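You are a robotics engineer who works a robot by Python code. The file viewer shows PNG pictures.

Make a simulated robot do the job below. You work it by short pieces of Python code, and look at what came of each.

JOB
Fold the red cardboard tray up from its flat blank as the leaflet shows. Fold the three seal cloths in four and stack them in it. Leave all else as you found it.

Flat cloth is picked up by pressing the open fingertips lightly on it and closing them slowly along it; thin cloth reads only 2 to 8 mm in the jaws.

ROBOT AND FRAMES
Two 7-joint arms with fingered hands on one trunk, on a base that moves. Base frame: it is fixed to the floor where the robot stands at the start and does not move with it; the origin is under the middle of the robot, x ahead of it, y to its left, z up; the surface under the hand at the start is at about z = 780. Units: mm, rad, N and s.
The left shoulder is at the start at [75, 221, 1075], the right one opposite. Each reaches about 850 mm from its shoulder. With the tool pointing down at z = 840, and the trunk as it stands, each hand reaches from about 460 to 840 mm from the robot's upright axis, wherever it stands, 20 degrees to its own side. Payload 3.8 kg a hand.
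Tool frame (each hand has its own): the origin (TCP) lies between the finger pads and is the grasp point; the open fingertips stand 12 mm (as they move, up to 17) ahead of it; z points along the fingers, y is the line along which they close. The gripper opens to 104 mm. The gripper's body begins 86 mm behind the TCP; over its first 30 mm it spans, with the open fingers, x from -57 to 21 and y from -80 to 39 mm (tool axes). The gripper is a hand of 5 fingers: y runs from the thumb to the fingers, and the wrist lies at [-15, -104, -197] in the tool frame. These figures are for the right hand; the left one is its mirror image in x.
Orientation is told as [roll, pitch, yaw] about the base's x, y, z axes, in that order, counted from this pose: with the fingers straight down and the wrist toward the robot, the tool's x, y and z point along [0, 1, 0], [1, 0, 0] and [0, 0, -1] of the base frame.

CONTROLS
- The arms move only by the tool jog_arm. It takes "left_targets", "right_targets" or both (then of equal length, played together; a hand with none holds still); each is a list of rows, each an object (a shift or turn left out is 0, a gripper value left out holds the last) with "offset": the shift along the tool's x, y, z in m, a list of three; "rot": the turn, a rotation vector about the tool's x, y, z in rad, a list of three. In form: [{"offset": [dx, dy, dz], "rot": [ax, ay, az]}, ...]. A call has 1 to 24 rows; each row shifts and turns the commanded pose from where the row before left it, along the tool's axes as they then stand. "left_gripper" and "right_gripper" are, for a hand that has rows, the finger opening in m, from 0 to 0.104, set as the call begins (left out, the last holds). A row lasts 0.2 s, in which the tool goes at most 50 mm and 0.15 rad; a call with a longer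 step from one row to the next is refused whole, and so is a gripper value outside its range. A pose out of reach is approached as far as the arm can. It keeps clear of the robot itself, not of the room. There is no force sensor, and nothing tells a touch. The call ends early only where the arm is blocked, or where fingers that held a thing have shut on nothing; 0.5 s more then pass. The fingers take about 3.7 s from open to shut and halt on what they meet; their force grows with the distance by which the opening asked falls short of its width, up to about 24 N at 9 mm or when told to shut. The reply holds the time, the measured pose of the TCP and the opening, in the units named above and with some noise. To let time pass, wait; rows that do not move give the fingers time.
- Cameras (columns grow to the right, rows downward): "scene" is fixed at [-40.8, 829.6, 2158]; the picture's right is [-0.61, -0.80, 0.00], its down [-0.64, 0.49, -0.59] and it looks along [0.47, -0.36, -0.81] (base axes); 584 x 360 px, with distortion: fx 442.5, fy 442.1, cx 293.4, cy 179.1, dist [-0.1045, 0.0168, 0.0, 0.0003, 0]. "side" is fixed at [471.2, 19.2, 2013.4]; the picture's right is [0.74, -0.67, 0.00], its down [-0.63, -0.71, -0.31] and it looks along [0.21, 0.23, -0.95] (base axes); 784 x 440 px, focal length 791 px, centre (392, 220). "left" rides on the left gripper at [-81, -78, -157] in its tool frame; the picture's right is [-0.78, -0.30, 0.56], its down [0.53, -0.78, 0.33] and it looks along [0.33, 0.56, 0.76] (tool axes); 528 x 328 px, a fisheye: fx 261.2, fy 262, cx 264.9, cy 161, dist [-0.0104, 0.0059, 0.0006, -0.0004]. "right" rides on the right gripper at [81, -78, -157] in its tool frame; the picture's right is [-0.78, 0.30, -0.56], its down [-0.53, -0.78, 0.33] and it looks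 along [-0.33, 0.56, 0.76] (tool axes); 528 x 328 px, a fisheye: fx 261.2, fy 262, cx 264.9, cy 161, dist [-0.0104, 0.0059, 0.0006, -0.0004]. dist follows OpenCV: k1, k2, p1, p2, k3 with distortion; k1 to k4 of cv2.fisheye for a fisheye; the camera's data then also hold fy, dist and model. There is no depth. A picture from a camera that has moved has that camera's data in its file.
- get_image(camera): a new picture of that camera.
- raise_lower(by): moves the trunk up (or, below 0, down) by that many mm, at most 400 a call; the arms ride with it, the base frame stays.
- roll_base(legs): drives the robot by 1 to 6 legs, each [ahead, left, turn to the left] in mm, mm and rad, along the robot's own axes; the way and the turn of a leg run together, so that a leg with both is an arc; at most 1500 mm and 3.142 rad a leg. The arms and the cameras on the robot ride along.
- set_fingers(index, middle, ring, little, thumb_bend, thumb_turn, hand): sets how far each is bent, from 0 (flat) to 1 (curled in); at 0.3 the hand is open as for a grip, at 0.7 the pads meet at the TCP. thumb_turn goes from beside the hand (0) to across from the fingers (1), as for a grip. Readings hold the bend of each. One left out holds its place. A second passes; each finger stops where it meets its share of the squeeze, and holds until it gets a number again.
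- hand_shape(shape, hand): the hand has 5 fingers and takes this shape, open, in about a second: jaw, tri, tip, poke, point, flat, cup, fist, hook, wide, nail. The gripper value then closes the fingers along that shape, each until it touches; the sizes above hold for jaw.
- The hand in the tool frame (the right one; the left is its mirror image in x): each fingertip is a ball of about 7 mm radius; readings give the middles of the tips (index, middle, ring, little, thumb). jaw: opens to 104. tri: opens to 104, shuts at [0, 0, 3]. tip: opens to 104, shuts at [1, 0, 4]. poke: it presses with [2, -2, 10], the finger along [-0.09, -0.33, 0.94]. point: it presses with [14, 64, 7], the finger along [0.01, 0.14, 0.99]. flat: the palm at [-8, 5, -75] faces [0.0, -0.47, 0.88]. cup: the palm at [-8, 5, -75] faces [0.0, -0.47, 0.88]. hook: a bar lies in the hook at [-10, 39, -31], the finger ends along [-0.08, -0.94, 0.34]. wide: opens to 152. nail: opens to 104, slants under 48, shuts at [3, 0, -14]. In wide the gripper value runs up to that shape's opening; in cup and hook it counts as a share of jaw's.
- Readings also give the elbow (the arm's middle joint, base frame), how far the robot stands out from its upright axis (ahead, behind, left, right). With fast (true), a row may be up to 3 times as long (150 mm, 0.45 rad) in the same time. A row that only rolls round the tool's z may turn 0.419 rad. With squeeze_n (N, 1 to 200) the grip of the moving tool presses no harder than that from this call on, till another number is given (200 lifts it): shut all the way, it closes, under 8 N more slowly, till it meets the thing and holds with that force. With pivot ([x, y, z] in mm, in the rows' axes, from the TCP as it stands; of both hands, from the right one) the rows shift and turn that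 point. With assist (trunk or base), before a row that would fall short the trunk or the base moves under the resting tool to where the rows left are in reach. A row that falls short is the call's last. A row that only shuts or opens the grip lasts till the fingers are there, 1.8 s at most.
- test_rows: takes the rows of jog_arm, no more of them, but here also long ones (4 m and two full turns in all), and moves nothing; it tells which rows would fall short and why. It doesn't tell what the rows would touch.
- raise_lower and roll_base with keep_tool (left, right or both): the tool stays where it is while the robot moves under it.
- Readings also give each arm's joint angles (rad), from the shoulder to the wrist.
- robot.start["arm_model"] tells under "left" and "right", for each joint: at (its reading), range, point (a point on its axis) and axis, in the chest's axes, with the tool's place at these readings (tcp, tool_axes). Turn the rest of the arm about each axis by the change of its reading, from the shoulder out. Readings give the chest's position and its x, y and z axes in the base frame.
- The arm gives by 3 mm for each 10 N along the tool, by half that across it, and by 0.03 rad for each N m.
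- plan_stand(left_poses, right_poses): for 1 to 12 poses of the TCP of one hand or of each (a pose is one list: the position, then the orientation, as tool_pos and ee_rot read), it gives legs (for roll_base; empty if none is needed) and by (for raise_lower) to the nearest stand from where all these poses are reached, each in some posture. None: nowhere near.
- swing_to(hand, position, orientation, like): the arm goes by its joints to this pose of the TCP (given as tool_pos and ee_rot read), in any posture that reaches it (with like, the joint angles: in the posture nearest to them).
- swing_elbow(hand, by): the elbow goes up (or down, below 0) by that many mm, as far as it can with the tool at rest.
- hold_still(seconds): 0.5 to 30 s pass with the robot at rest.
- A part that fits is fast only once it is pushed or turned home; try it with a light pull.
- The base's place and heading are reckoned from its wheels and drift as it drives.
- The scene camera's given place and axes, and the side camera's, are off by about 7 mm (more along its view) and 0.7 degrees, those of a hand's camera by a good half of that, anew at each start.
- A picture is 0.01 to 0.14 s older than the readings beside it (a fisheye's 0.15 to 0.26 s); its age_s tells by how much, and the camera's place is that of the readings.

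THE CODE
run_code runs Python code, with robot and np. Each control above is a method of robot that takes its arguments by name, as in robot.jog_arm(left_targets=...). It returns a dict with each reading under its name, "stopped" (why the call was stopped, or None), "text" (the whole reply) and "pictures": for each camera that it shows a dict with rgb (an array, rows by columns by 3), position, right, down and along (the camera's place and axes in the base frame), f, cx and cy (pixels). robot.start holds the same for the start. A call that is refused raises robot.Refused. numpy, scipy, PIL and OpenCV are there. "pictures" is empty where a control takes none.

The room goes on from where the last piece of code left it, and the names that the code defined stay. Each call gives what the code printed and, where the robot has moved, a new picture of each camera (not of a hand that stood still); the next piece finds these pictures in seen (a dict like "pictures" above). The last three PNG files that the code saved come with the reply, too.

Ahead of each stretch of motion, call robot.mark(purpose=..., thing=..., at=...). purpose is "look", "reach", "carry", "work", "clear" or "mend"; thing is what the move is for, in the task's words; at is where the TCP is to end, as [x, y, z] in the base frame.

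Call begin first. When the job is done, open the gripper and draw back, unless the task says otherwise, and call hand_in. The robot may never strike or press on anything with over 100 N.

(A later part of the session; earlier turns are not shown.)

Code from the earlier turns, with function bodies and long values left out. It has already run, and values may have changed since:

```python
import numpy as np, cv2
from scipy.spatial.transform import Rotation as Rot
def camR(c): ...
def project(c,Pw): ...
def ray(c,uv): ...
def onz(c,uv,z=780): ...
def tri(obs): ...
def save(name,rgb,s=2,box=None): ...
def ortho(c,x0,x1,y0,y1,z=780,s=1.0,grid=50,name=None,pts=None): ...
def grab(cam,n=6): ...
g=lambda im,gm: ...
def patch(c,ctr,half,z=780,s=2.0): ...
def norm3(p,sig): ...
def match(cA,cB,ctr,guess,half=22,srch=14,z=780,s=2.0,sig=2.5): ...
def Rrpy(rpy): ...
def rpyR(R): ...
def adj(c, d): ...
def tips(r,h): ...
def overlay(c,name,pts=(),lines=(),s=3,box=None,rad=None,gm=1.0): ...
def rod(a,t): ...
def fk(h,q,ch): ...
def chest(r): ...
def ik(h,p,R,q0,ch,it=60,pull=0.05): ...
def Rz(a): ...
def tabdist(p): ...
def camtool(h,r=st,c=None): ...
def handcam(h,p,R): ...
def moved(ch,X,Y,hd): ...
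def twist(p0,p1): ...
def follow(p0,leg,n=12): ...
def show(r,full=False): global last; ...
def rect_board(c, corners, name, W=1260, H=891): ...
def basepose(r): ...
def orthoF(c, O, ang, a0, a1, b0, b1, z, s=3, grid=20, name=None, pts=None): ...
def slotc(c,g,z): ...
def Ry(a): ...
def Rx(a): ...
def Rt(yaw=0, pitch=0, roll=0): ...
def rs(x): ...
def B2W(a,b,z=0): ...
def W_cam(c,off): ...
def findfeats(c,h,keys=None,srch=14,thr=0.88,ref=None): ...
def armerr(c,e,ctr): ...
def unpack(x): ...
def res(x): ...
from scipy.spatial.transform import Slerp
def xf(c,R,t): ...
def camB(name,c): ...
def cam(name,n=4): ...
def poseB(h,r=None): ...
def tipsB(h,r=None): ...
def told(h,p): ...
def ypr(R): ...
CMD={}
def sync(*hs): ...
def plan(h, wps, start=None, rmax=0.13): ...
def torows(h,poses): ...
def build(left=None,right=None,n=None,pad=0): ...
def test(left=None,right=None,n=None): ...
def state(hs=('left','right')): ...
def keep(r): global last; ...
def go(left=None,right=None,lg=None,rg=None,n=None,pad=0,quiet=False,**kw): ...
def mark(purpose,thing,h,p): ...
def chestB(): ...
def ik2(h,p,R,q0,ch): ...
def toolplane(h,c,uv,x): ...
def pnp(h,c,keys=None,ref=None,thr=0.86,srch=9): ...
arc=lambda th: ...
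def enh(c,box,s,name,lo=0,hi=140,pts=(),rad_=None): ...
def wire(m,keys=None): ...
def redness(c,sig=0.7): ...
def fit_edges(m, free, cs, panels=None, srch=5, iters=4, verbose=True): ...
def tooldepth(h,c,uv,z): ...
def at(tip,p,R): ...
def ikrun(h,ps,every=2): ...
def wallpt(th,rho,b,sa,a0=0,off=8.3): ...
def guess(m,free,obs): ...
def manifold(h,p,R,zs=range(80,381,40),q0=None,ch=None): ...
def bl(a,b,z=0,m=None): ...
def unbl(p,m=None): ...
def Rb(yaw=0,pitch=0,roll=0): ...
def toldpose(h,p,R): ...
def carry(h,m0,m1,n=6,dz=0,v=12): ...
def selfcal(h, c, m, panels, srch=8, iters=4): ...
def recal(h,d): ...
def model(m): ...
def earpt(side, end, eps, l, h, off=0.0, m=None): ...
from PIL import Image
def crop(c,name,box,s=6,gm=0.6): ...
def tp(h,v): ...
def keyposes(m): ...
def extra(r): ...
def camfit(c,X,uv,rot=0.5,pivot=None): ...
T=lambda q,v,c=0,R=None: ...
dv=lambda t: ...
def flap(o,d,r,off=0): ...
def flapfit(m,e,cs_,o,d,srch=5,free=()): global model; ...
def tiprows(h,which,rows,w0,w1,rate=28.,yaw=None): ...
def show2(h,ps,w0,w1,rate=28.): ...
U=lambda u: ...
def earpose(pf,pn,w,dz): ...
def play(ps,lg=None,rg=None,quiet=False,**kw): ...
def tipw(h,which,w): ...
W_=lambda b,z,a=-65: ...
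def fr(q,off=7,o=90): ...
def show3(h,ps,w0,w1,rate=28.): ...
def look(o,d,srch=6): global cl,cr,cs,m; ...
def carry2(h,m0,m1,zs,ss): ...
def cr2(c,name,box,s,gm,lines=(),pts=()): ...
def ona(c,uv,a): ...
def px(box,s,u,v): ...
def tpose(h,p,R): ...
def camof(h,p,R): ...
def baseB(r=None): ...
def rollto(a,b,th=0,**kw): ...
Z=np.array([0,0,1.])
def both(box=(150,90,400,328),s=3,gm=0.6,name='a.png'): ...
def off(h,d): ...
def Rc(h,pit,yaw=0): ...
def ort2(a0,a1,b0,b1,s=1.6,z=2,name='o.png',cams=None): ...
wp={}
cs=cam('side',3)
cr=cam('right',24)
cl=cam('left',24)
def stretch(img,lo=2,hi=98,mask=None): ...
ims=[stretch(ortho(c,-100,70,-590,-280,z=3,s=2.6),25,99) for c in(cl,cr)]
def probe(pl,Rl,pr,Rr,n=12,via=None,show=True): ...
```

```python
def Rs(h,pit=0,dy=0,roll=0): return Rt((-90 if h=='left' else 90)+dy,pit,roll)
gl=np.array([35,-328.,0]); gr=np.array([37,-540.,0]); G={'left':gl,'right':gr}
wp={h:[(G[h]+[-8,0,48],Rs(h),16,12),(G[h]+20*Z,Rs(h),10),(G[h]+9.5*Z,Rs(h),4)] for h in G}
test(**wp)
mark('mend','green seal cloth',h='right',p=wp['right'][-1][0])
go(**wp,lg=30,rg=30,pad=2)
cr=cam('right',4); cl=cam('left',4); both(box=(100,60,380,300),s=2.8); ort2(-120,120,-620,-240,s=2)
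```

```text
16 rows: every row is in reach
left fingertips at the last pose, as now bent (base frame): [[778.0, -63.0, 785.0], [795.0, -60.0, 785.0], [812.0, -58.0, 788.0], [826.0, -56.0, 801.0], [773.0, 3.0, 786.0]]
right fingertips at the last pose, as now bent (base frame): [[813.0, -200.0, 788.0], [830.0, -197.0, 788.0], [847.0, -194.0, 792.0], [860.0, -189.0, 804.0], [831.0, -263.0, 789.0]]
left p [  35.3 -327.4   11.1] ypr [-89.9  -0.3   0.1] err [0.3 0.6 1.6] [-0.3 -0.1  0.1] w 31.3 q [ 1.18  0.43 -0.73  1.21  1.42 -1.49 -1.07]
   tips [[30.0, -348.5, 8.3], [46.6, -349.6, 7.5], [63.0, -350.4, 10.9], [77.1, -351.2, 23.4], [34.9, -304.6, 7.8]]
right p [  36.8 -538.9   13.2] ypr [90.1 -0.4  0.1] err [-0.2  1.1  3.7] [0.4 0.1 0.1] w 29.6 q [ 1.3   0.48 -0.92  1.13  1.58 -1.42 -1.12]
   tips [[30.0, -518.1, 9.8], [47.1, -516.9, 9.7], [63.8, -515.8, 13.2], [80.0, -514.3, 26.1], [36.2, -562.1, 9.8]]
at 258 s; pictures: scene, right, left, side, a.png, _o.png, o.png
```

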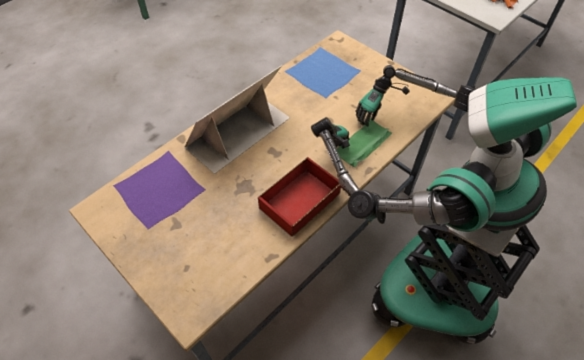

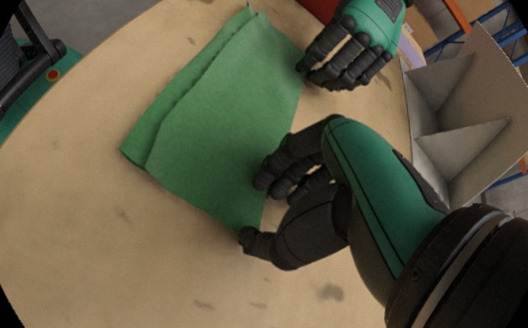

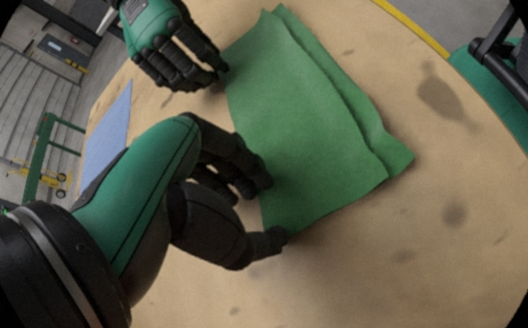

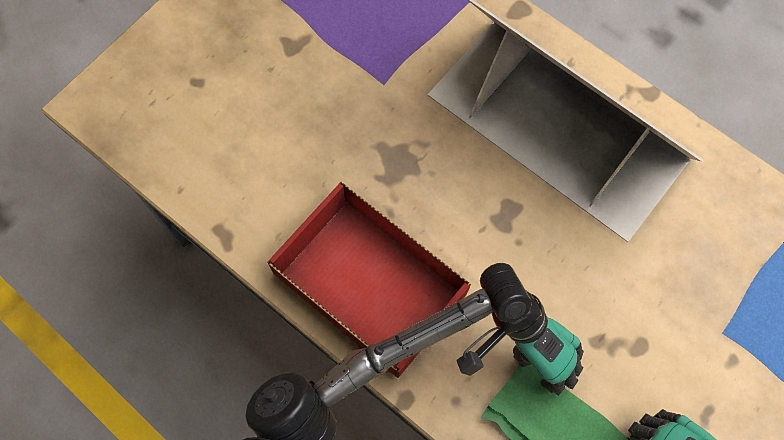

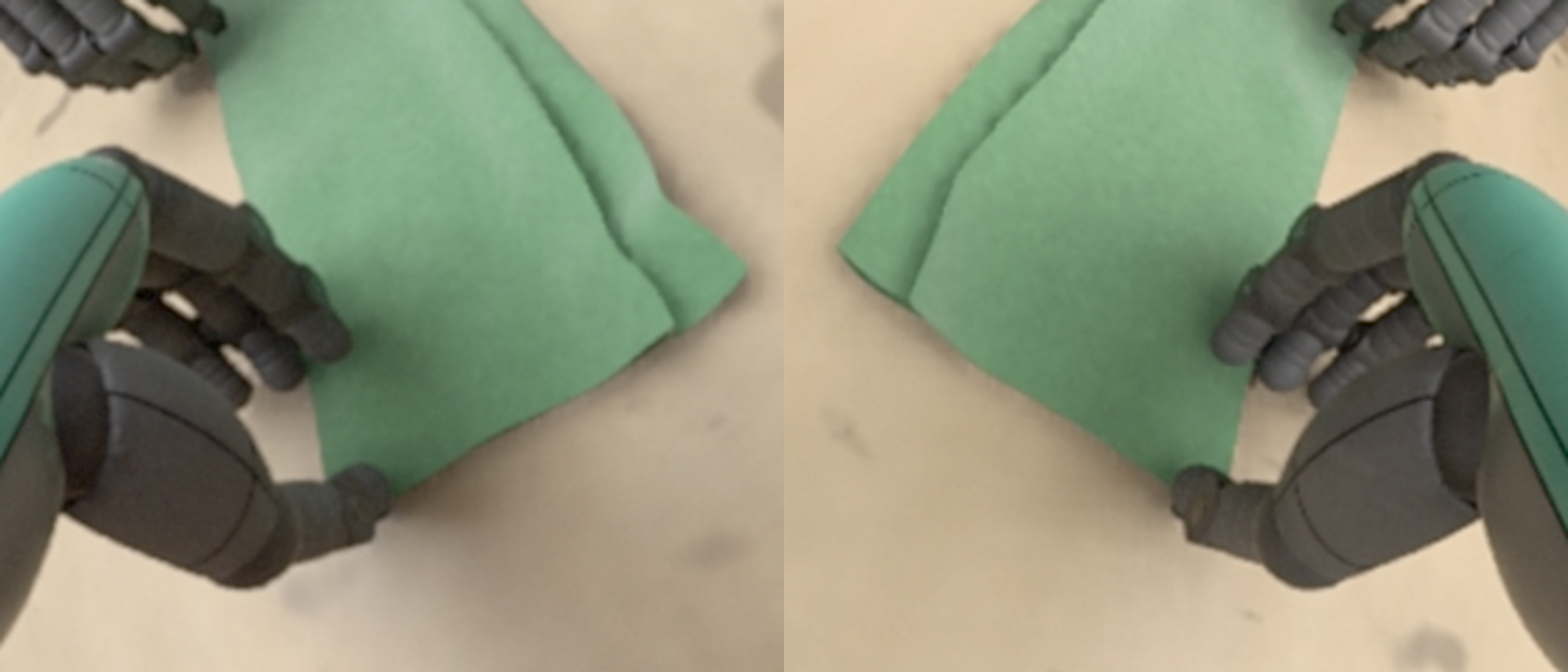

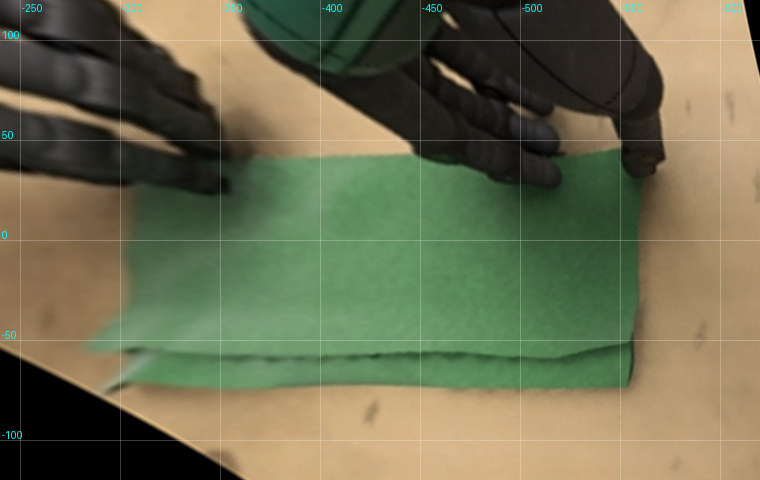

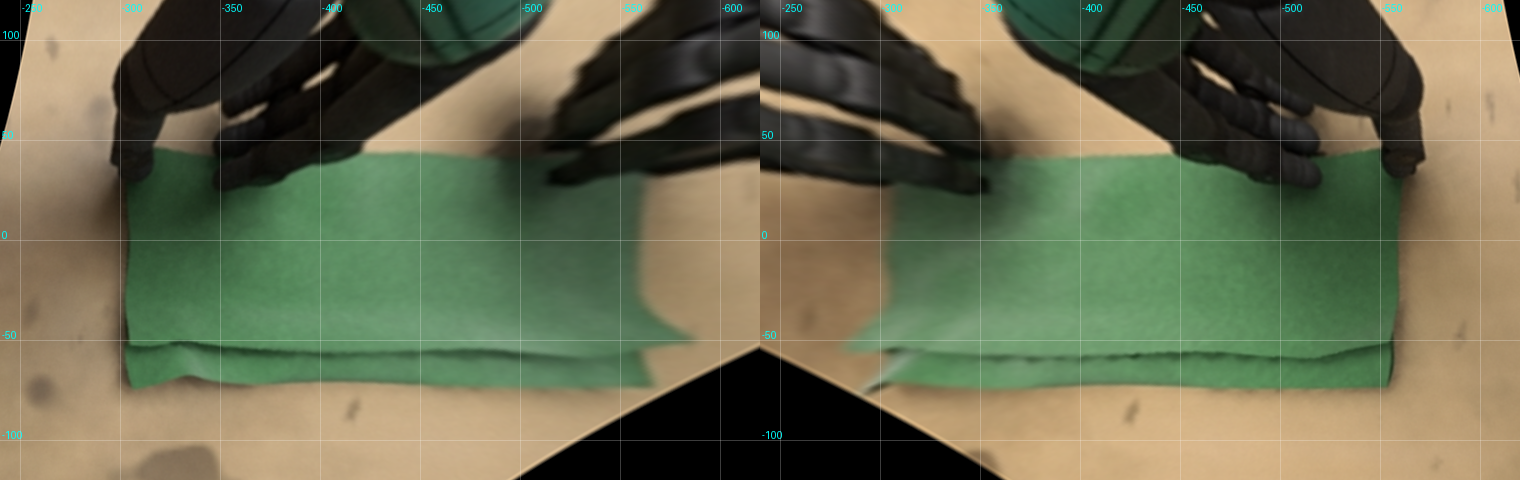

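```python
ps={}
for h,sg,dz in(('left',-1,-0.5),('right',1,0.7)):
    p,R=CMD[h]; ps[h]=[(p+[0,sg*min(15,2.8*(i+1)),dz],R) for i in range(9)]
mark('mend','green seal cloth',h='right',p=ps['right'][-1][0])
r=play(ps,lg=0,rg=0)
wp={h:[(off(h,[-4,0,22]),None,8,8),(off(h,[-20,0,55]),None,12)] for h in('left','right')}
mark('mend','green seal cloth',h='right',p=wp['right'][-1][0])
r=go(**wp,pad=2)
cr=cam('right',3); cl=cam('left',3); csc=cam('scene',4); cs=cam('side',3)
both(box=(60,0,380,300),s=2.4); crop(csc,'sc.png',(290,70,440,200),7,0.8); crop(cs,'s.png',(440,300,700,440),4,0.8)
```

```text
left p [  34.6 -342.2   11.8] ypr [-89.9  -0.3   0.1] err [-0.4  0.8  2.8] [-0.3 -0.1  0.1] w 0.0 q [ 1.18  0.4  -0.74  1.21  1.4  -1.48 -1.05]
   tips [[29.2, -347.9, 6.7], [47.4, -342.1, 7.9], [63.0, -341.4, 11.4], [77.0, -343.6, 23.9], [35.2, -337.9, 8.0]]
right p [  36.  -523.7   13.2] ypr [90.1 -0.2  0. ] err [-1.   1.3  3. ] [0.2 0.  0.1] w 0.0 q [ 1.3   0.46 -0.92  1.14  1.56 -1.41 -1.09]
   tips [[28.6, -519.9, 10.1], [47.1, -522.7, 10.1], [64.3, -524.2, 12.5], [79.1, -521.2, 24.7], [37.2, -527.2, 11.4]]
left p [  14.4 -341.6   63. ] ypr [-89.9   0.    0. ] err [-0.6  1.4 -1. ] [0.  0.  0.1] w 0.0 q [ 1.21  0.47 -0.73  1.38  1.45 -1.54 -0.92]
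   tips [[9.0, -347.2, 57.9], [27.2, -341.3, 59.1], [42.8, -340.7, 62.6], [56.8, -343.0, 75.0], [14.0, -336.2, 59.5]]
right p [  16.  -524.8   64.9] ypr [90.1 -0.1  0.1] err [-1.   0.2 -0.3] [0.1 0.1 0.1] w 0.0 q [ 1.32  0.52 -0.88  1.31  1.58 -1.48 -0.96]
   tips [[8.6, -522.3, 61.0], [24.8, -521.9, 61.3], [44.3, -525.3, 64.2], [59.2, -522.3, 76.4], [18.5, -525.3, 63.7]]
at 262 s; pictures: scene, right, left, side, a.png, sc.png, s.png
```

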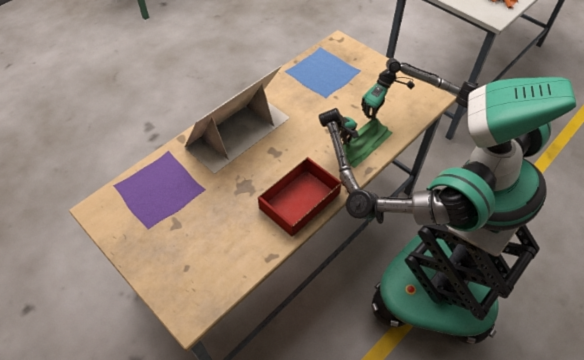

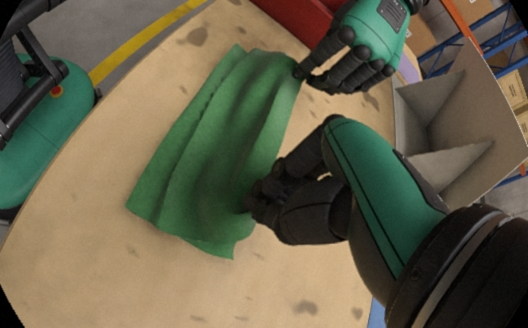

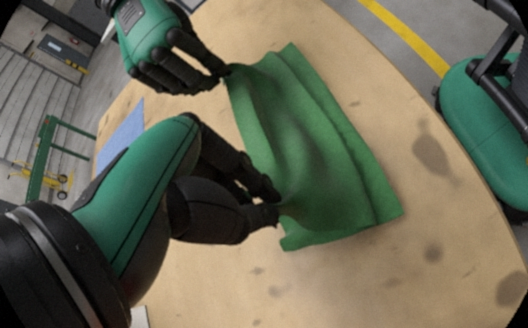

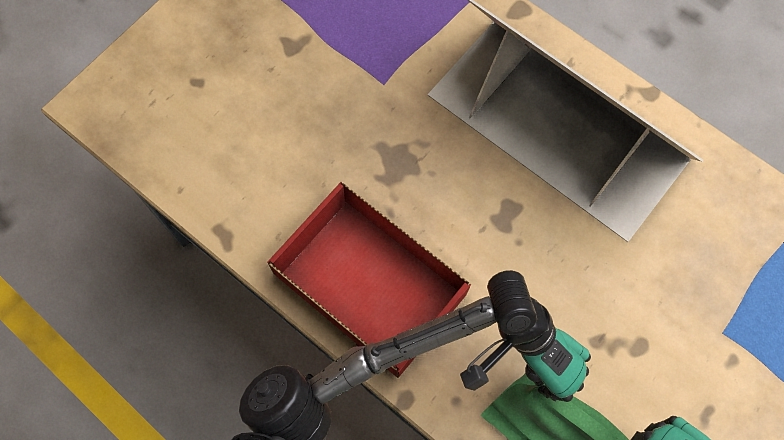

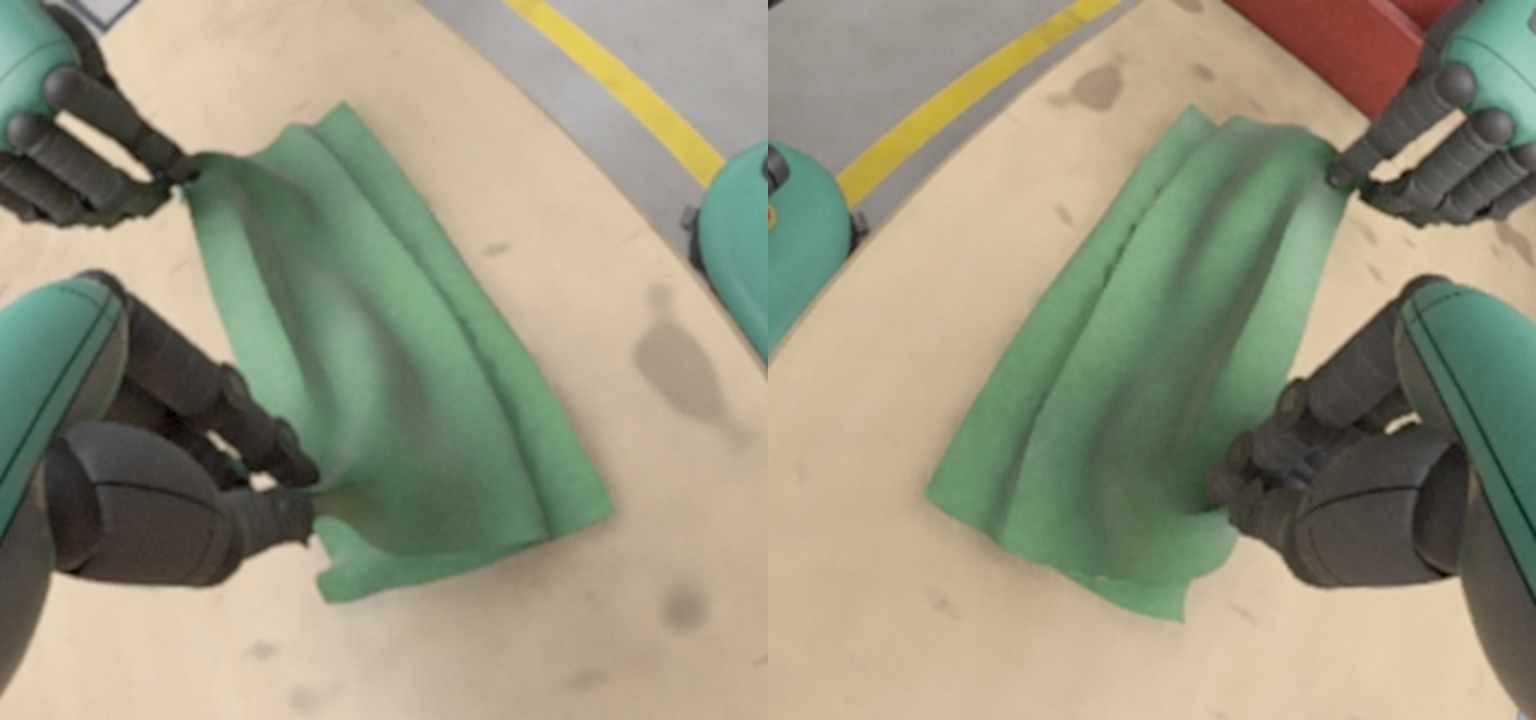

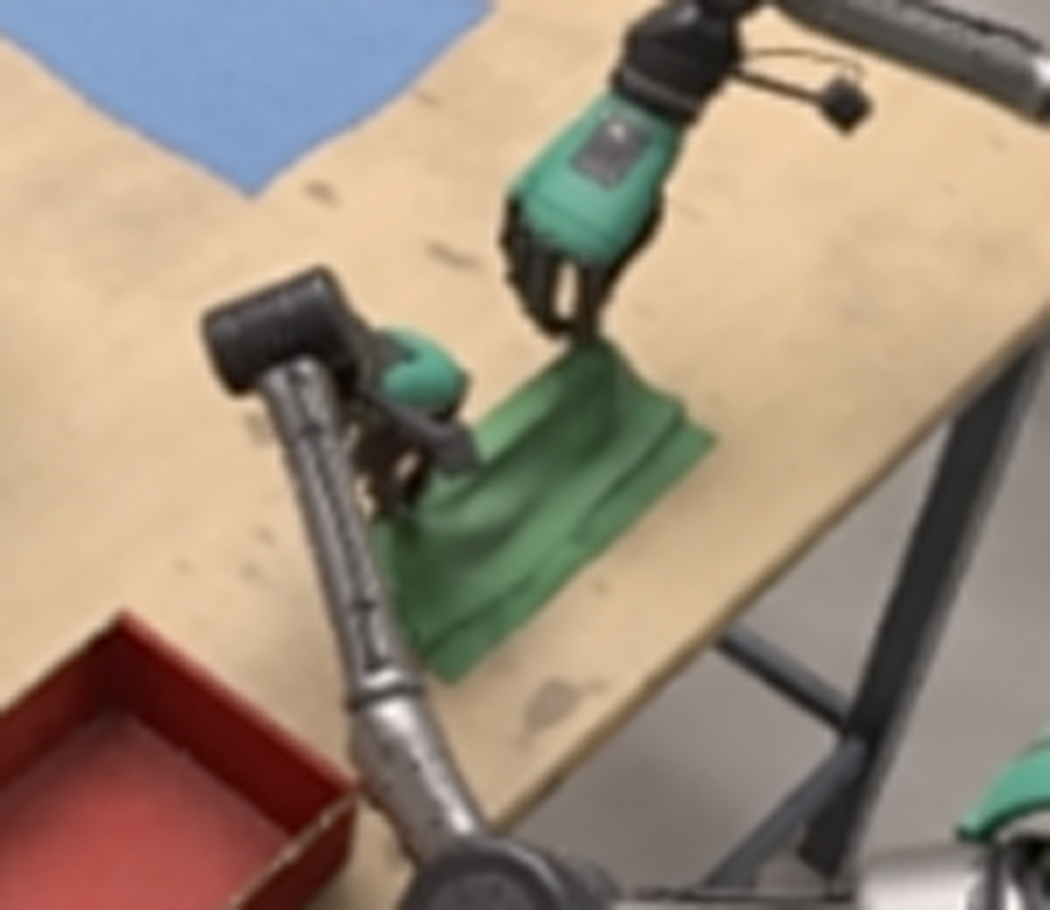

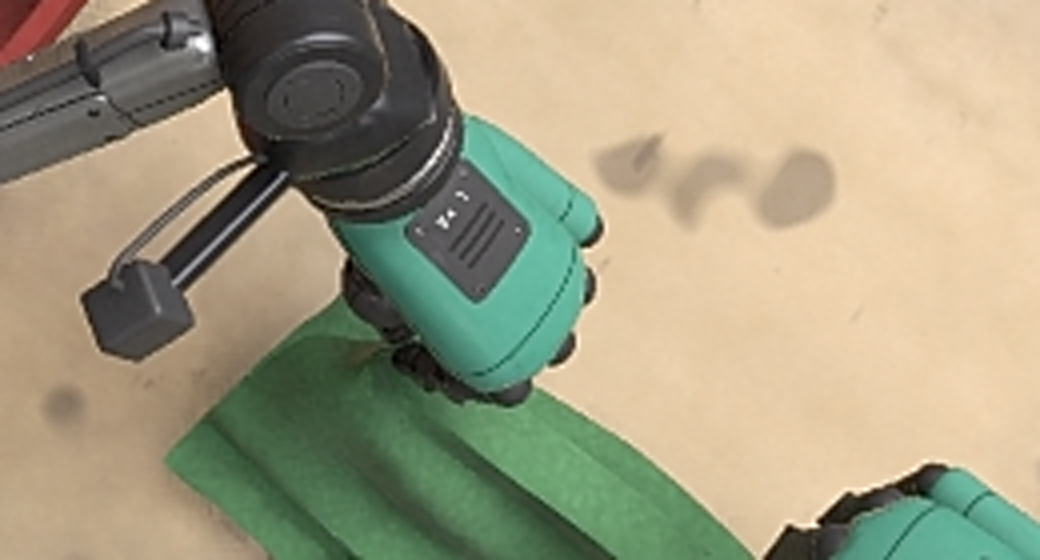

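```python
cr=cam('right',8); cl=cam('left',8)
ort2(-120,100,-610,-250,s=2.2,z=1.5); both(box=(130,150,290,290),s=5,gm=0.55)
```

```text
at 262 s; pictures: _o.png, o.png, a.png
```

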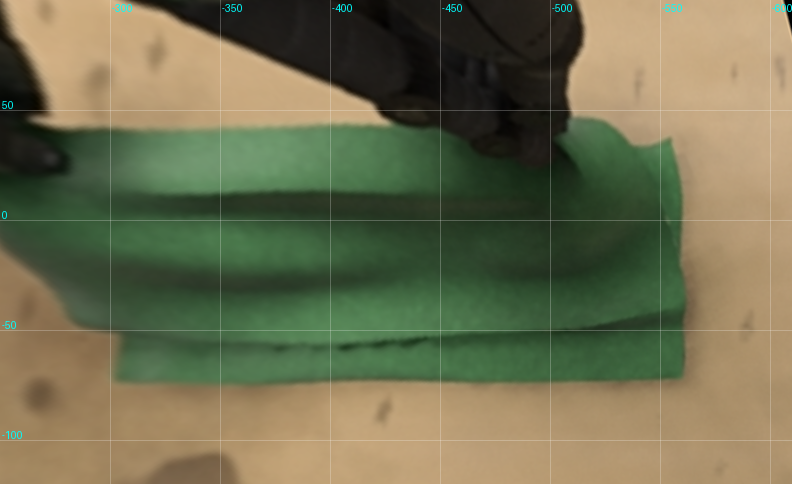

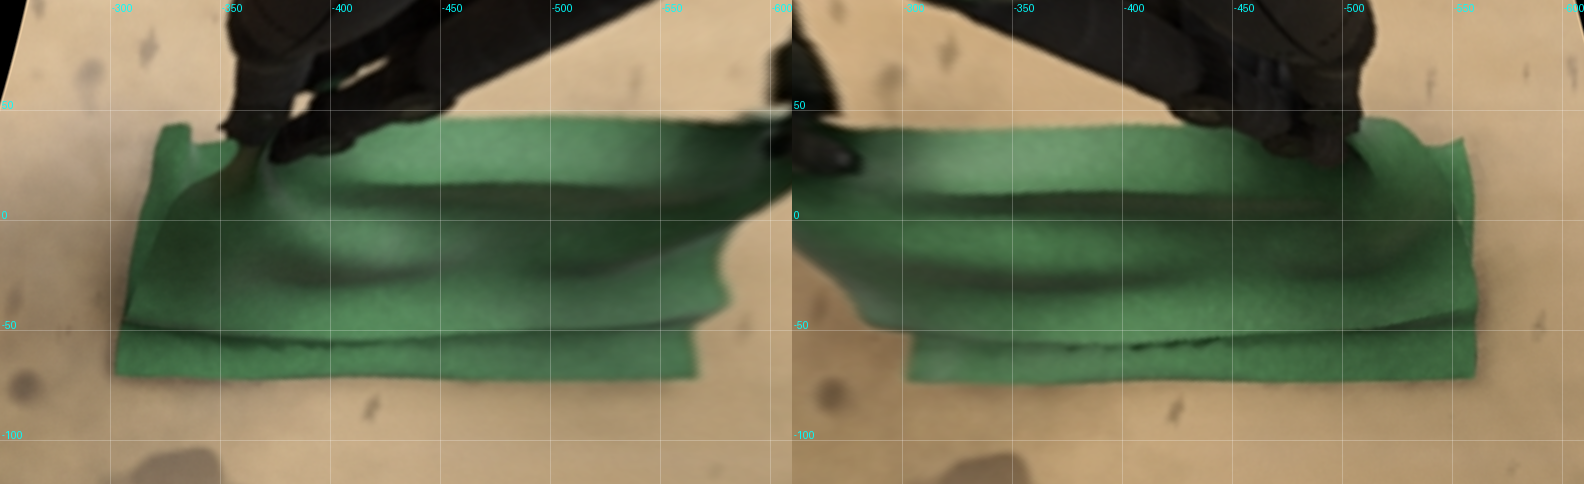

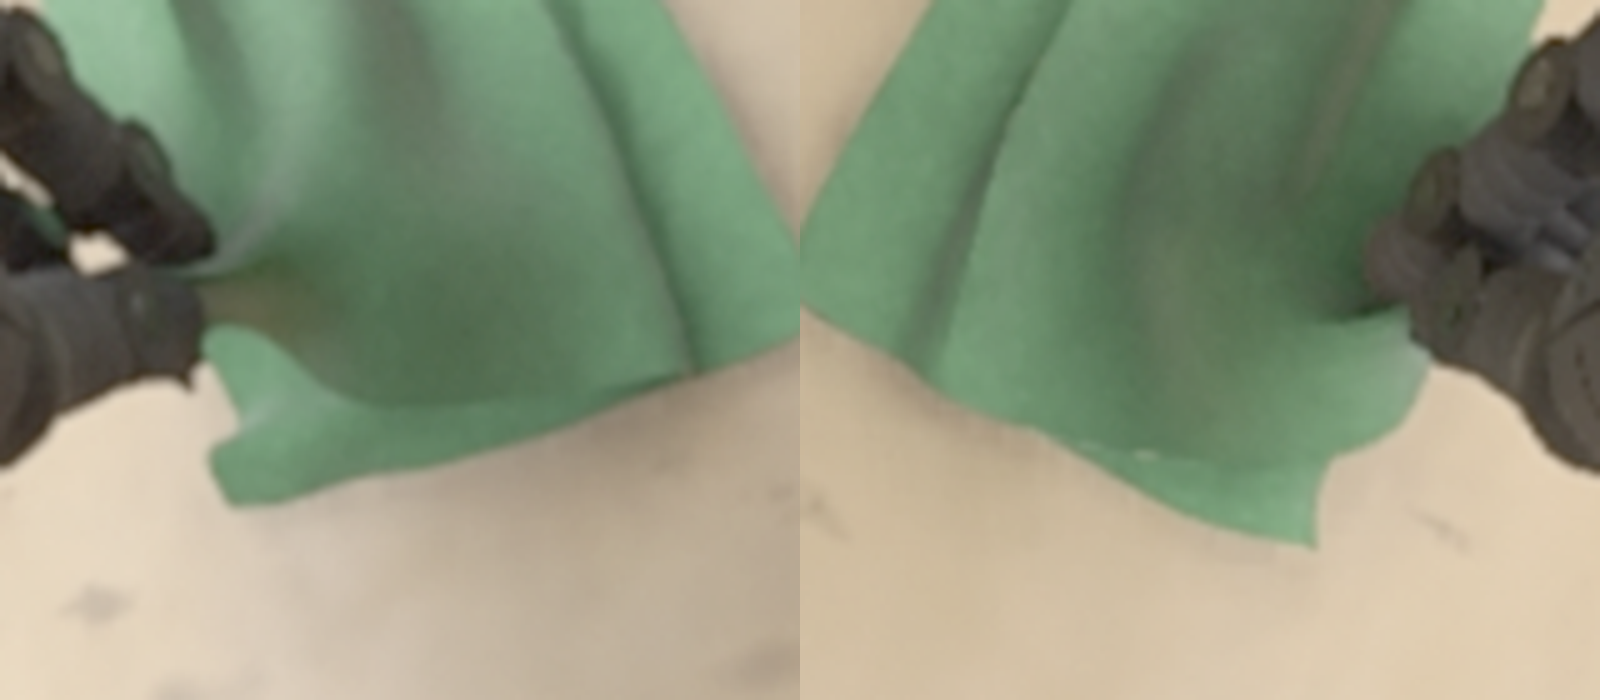

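```python
wp={}
for h,sg in(('left',1),('right',-1)):
    b=-433+sg*np.array([100,107,107]); wp[h]=[(np.array([-22,b[0],112.]),None,14,20),(np.array([-70,b[1],138.]),None,14,20),(np.array([-108,b[2],126.]),None,12)]
test(**wp)
mark('mend','green seal cloth',h='right',p=wp['right'][-1][0])
r=go(**wp,pad=3)
cr=cam('right',3); cl=cam('left',3); csc=cam('scene',4); cs=cam('side',3)
both(box=(60,0,380,300),s=2.4); crop(csc,'sc.png',(290,70,440,200),7,0.8); ortho(cs,-150,100,-560,-220,z=1.5,s=3,name='s.png')
```

```text
12 rows: every row is in reach
left fingertips at the last pose, as now bent (base frame): [[633.0, -60.0, 900.0], [650.0, -51.0, 901.0], [665.0, -48.0, 905.0], [679.0, -48.0, 917.0], [637.0, -48.0, 901.0]]
right fingertips at the last pose, as now bent (base frame): [[675.0, -256.0, 904.0], [691.0, -252.0, 904.0], [710.0, -251.0, 907.0], [724.0, -247.0, 920.0], [684.0, -256.0, 906.0]]
left p [-108.4 -324.7  125.2] ypr [-89.9   0.    0. ] err [-0.4  1.3 -0.8] [0.  0.  0.1] w 0.0 q [ 1.06  0.72 -0.58  1.97  1.57 -1.62 -0.58]
   tips [[-115.1, -330.5, 120.2], [-95.6, -324.5, 121.3], [-80.0, -323.8, 124.8], [-66.0, -326.1, 137.2], [-108.5, -319.8, 122.4]]
right p [-108.9 -539.7  125.6] ypr [90.1  0.   0. ] err [-0.9  0.3 -0.4] [0.  0.  0.1] w 0.0 q [ 1.21  0.84 -0.77  1.93  1.7  -1.49 -0.63]
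   tips [[-117.3, -538.4, 120.9], [-96.4, -536.2, 121.4], [-81.1, -536.1, 124.2], [-66.1, -533.9, 137.1], [-106.3, -542.8, 125.8]]
at 266 s; pictures: scene, right, left, side, a.png, sc.png, s.png
```

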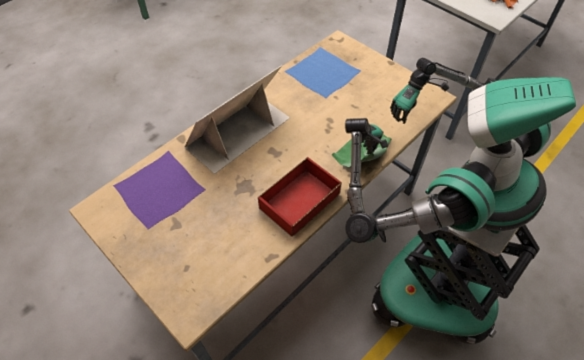

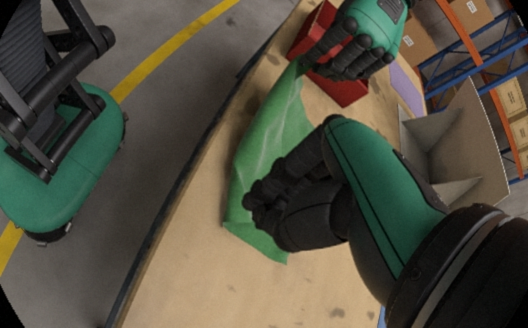

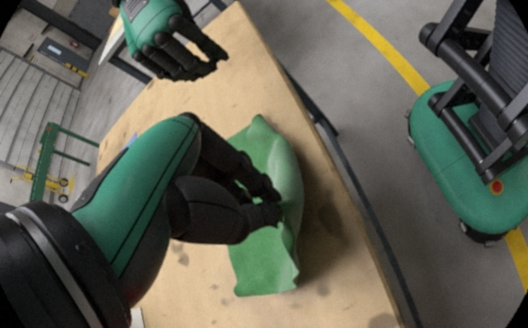

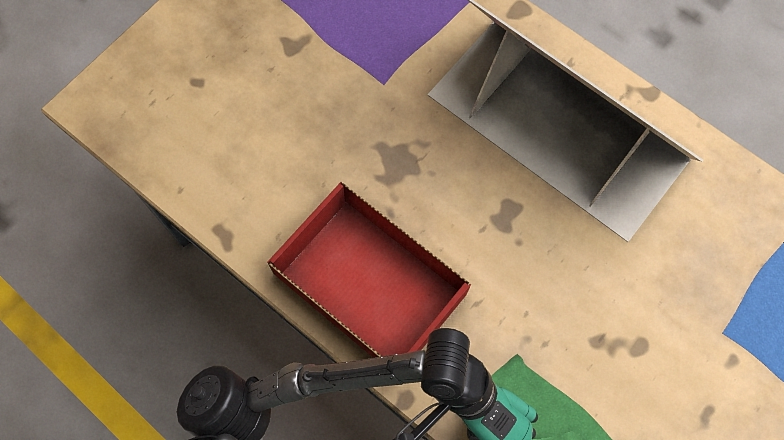

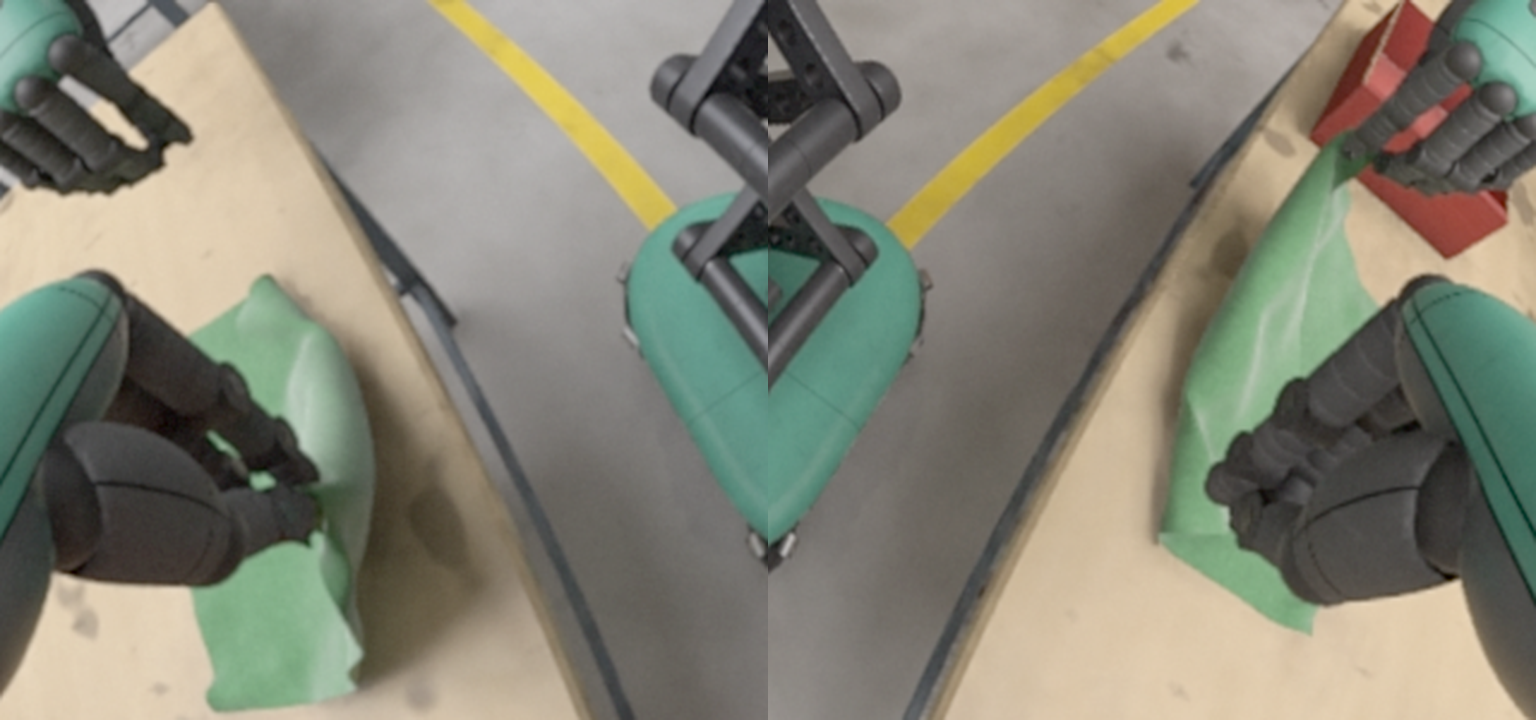

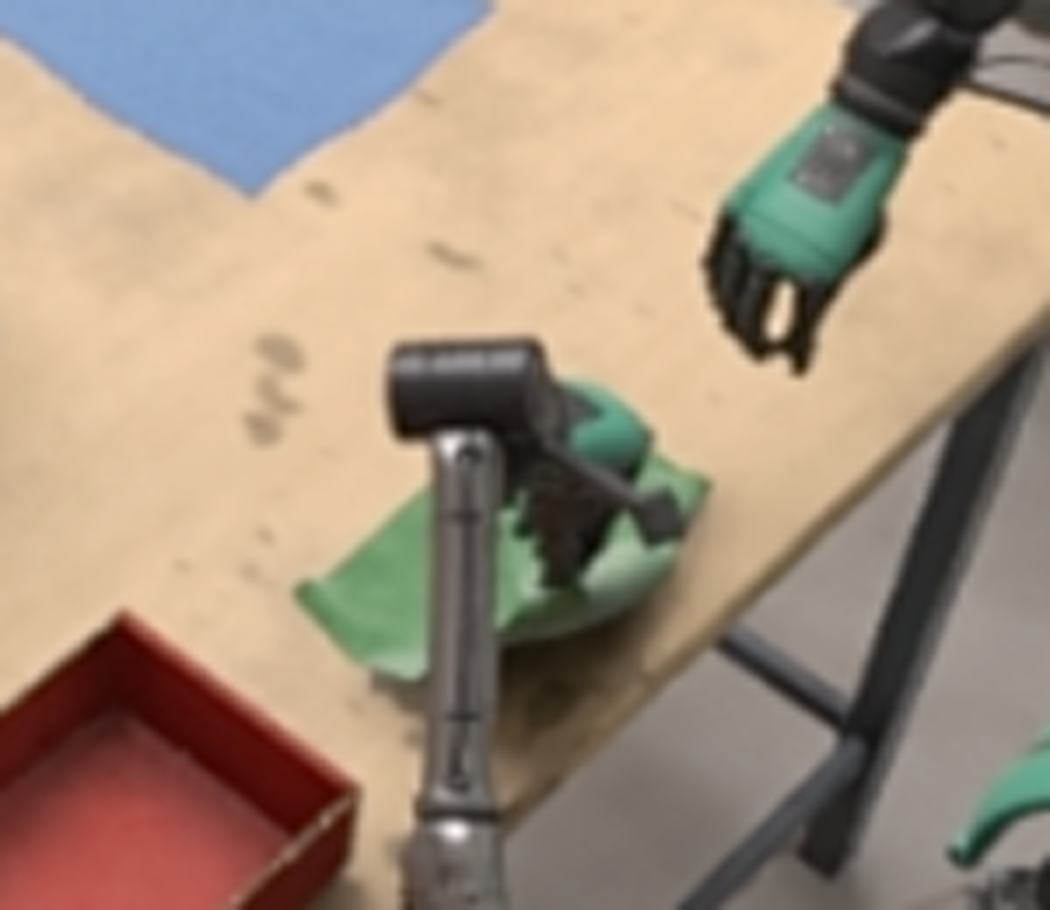

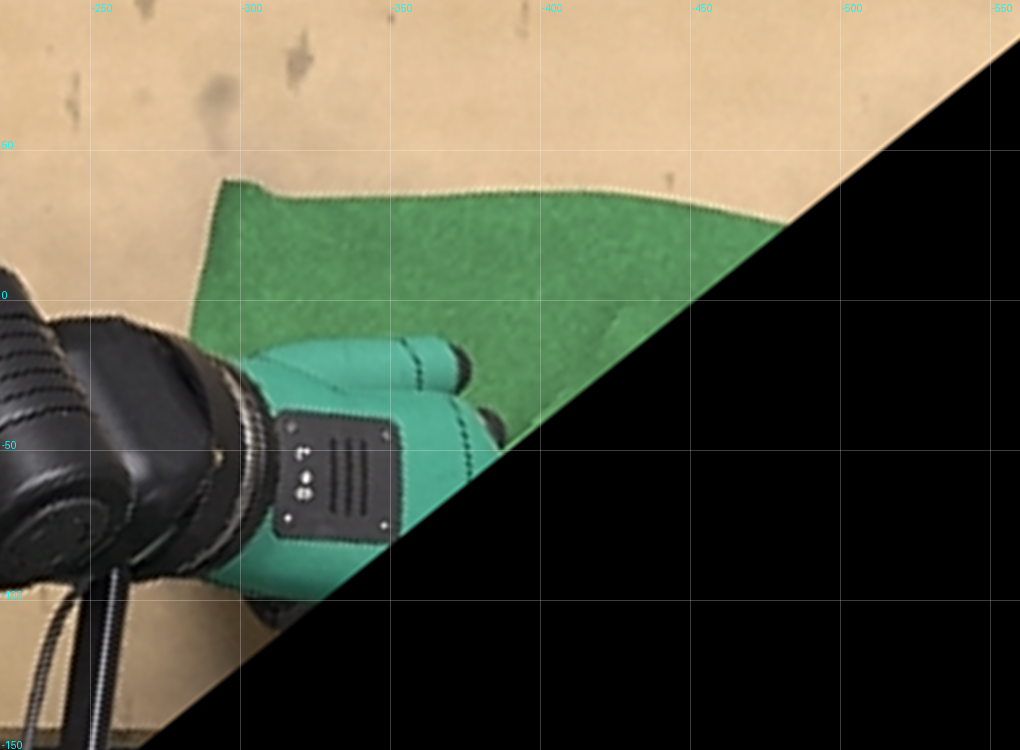

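```python
cr=cam('right',12); cl=cam('left',12); csc=cam('scene',12)
crop(cl,'l.png',(200,90,330,310),5,0.6); crop(cr,'r.png',(200,40,340,280),4.5,0.6); crop(csc,'sc.png',(325,120,400,180),14,0.7)
```

```text
at 266 s; pictures: l.png, r.png, sc.png
```

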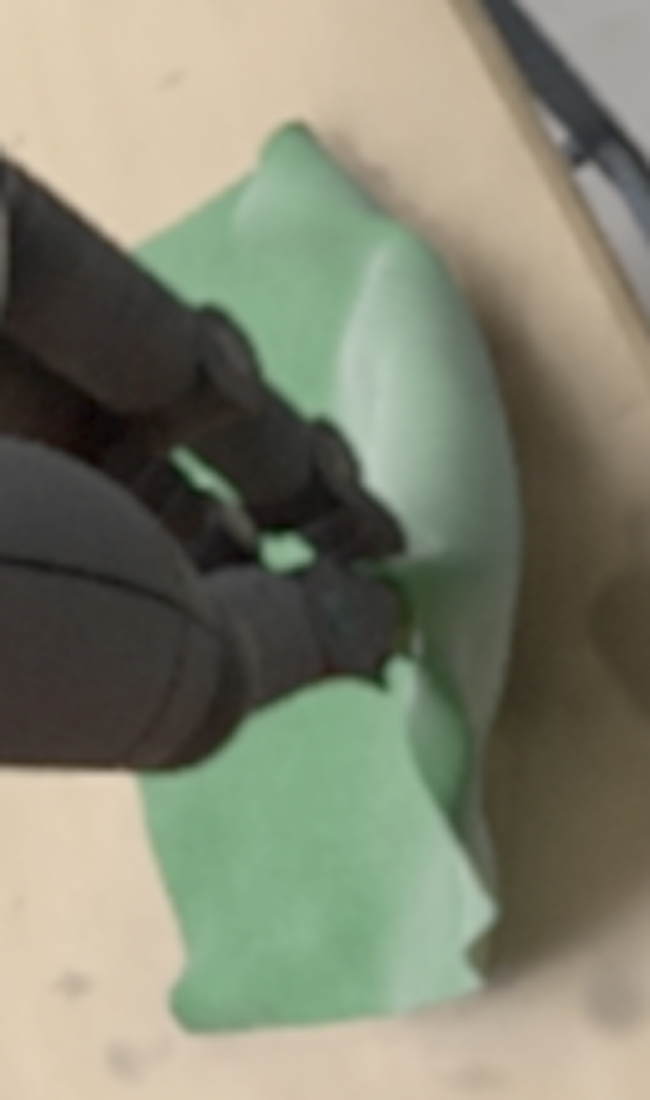

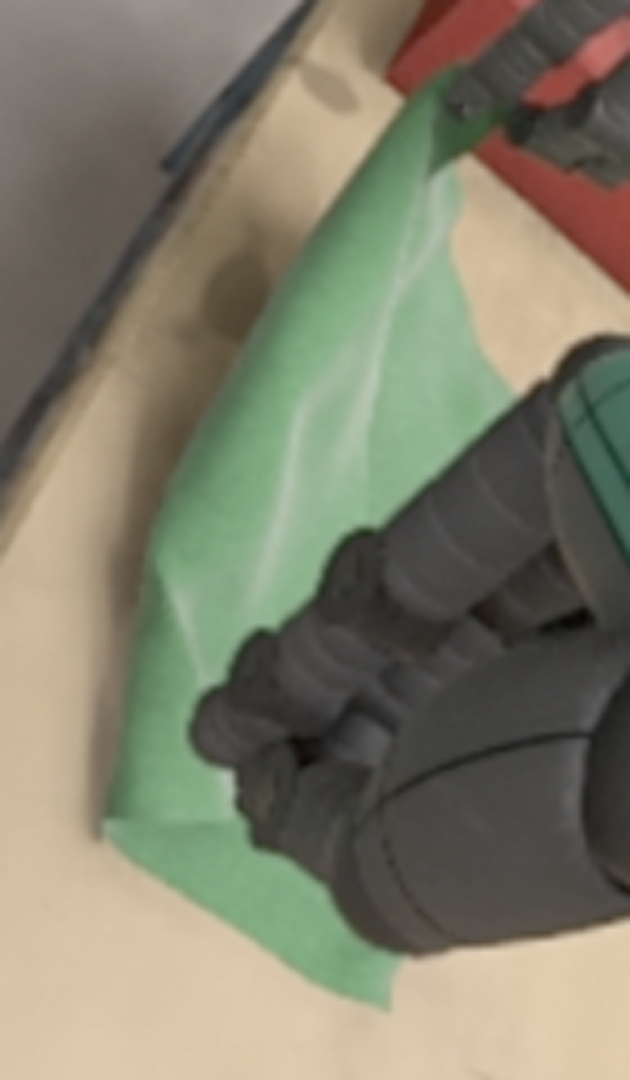

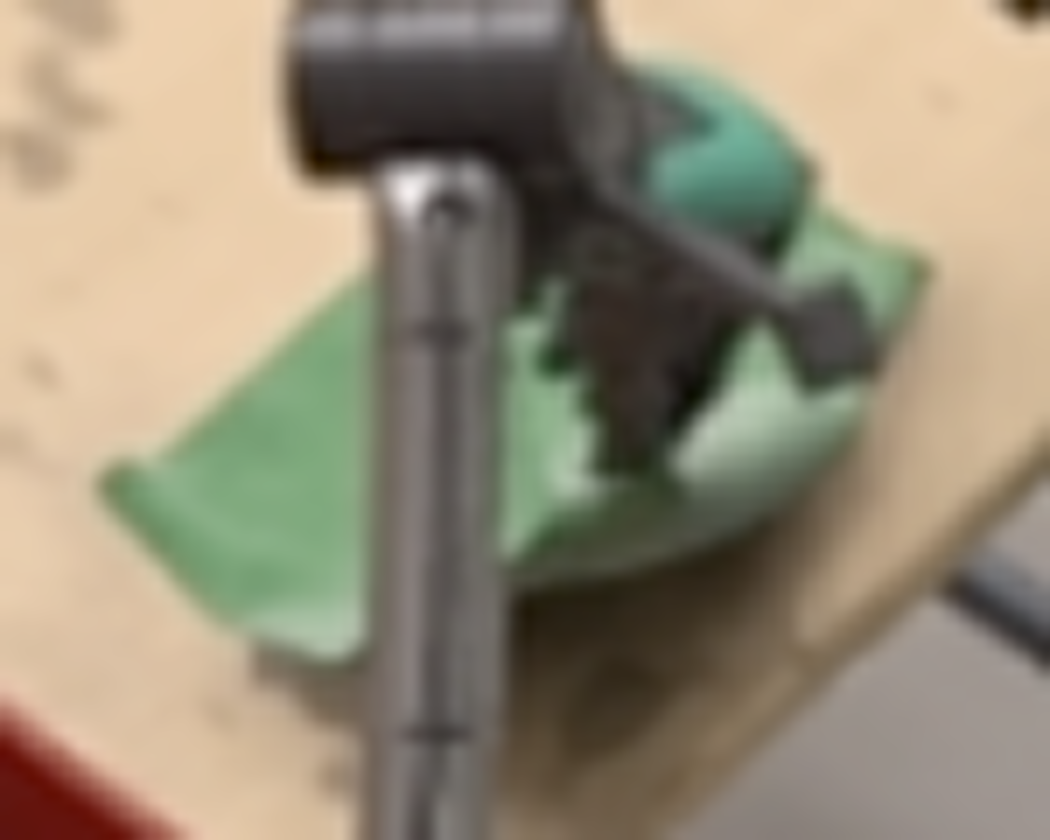

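```python
print(np.round(onz(cr,(286.7,263.3),1)),np.round(onz(cr,(223,223),3)),np.round(onz(cr,(252,222.5),3)))
wp={'right':[(np.array([-5,-535.,75.]),Rs('right',0,-25),14)]}
mark('mend','green seal cloth',h='right',p=wp['right'][-1][0])
r=go(**wp,rg=34,pad=2)
cr=cam('right',10); cl=cam('left',6)
crop(cr,'r.png',(90,20,330,280),4,0.6)
img=ortho(cr,-130,70,-580,-280,z=3,s=3,name='o.png'); Image.fromarray(stretch(img,2,99)).save('o2.png')
```

```text
[  18. -531.    1.] [ -89. -522.    3.] [ -53. -503.    3.]
right p [  -5.1 -534.8   74.8] ypr [64.9  0.   0.2] err [-0.1  0.2 -0.2] [ 0.1  0.2 -0.1] w 35.0 q [ 1.23  0.72 -0.87  1.67  1.41 -1.29 -0.39]
   tips [[-0.5, -510.4, 70.9], [15.0, -518.8, 71.6], [30.6, -524.4, 74.9], [45.0, -528.3, 86.5], [-15.9, -557.5, 72.2]]
at 268 s; pictures: scene, right, side, r.png, o.png, o2.png
```

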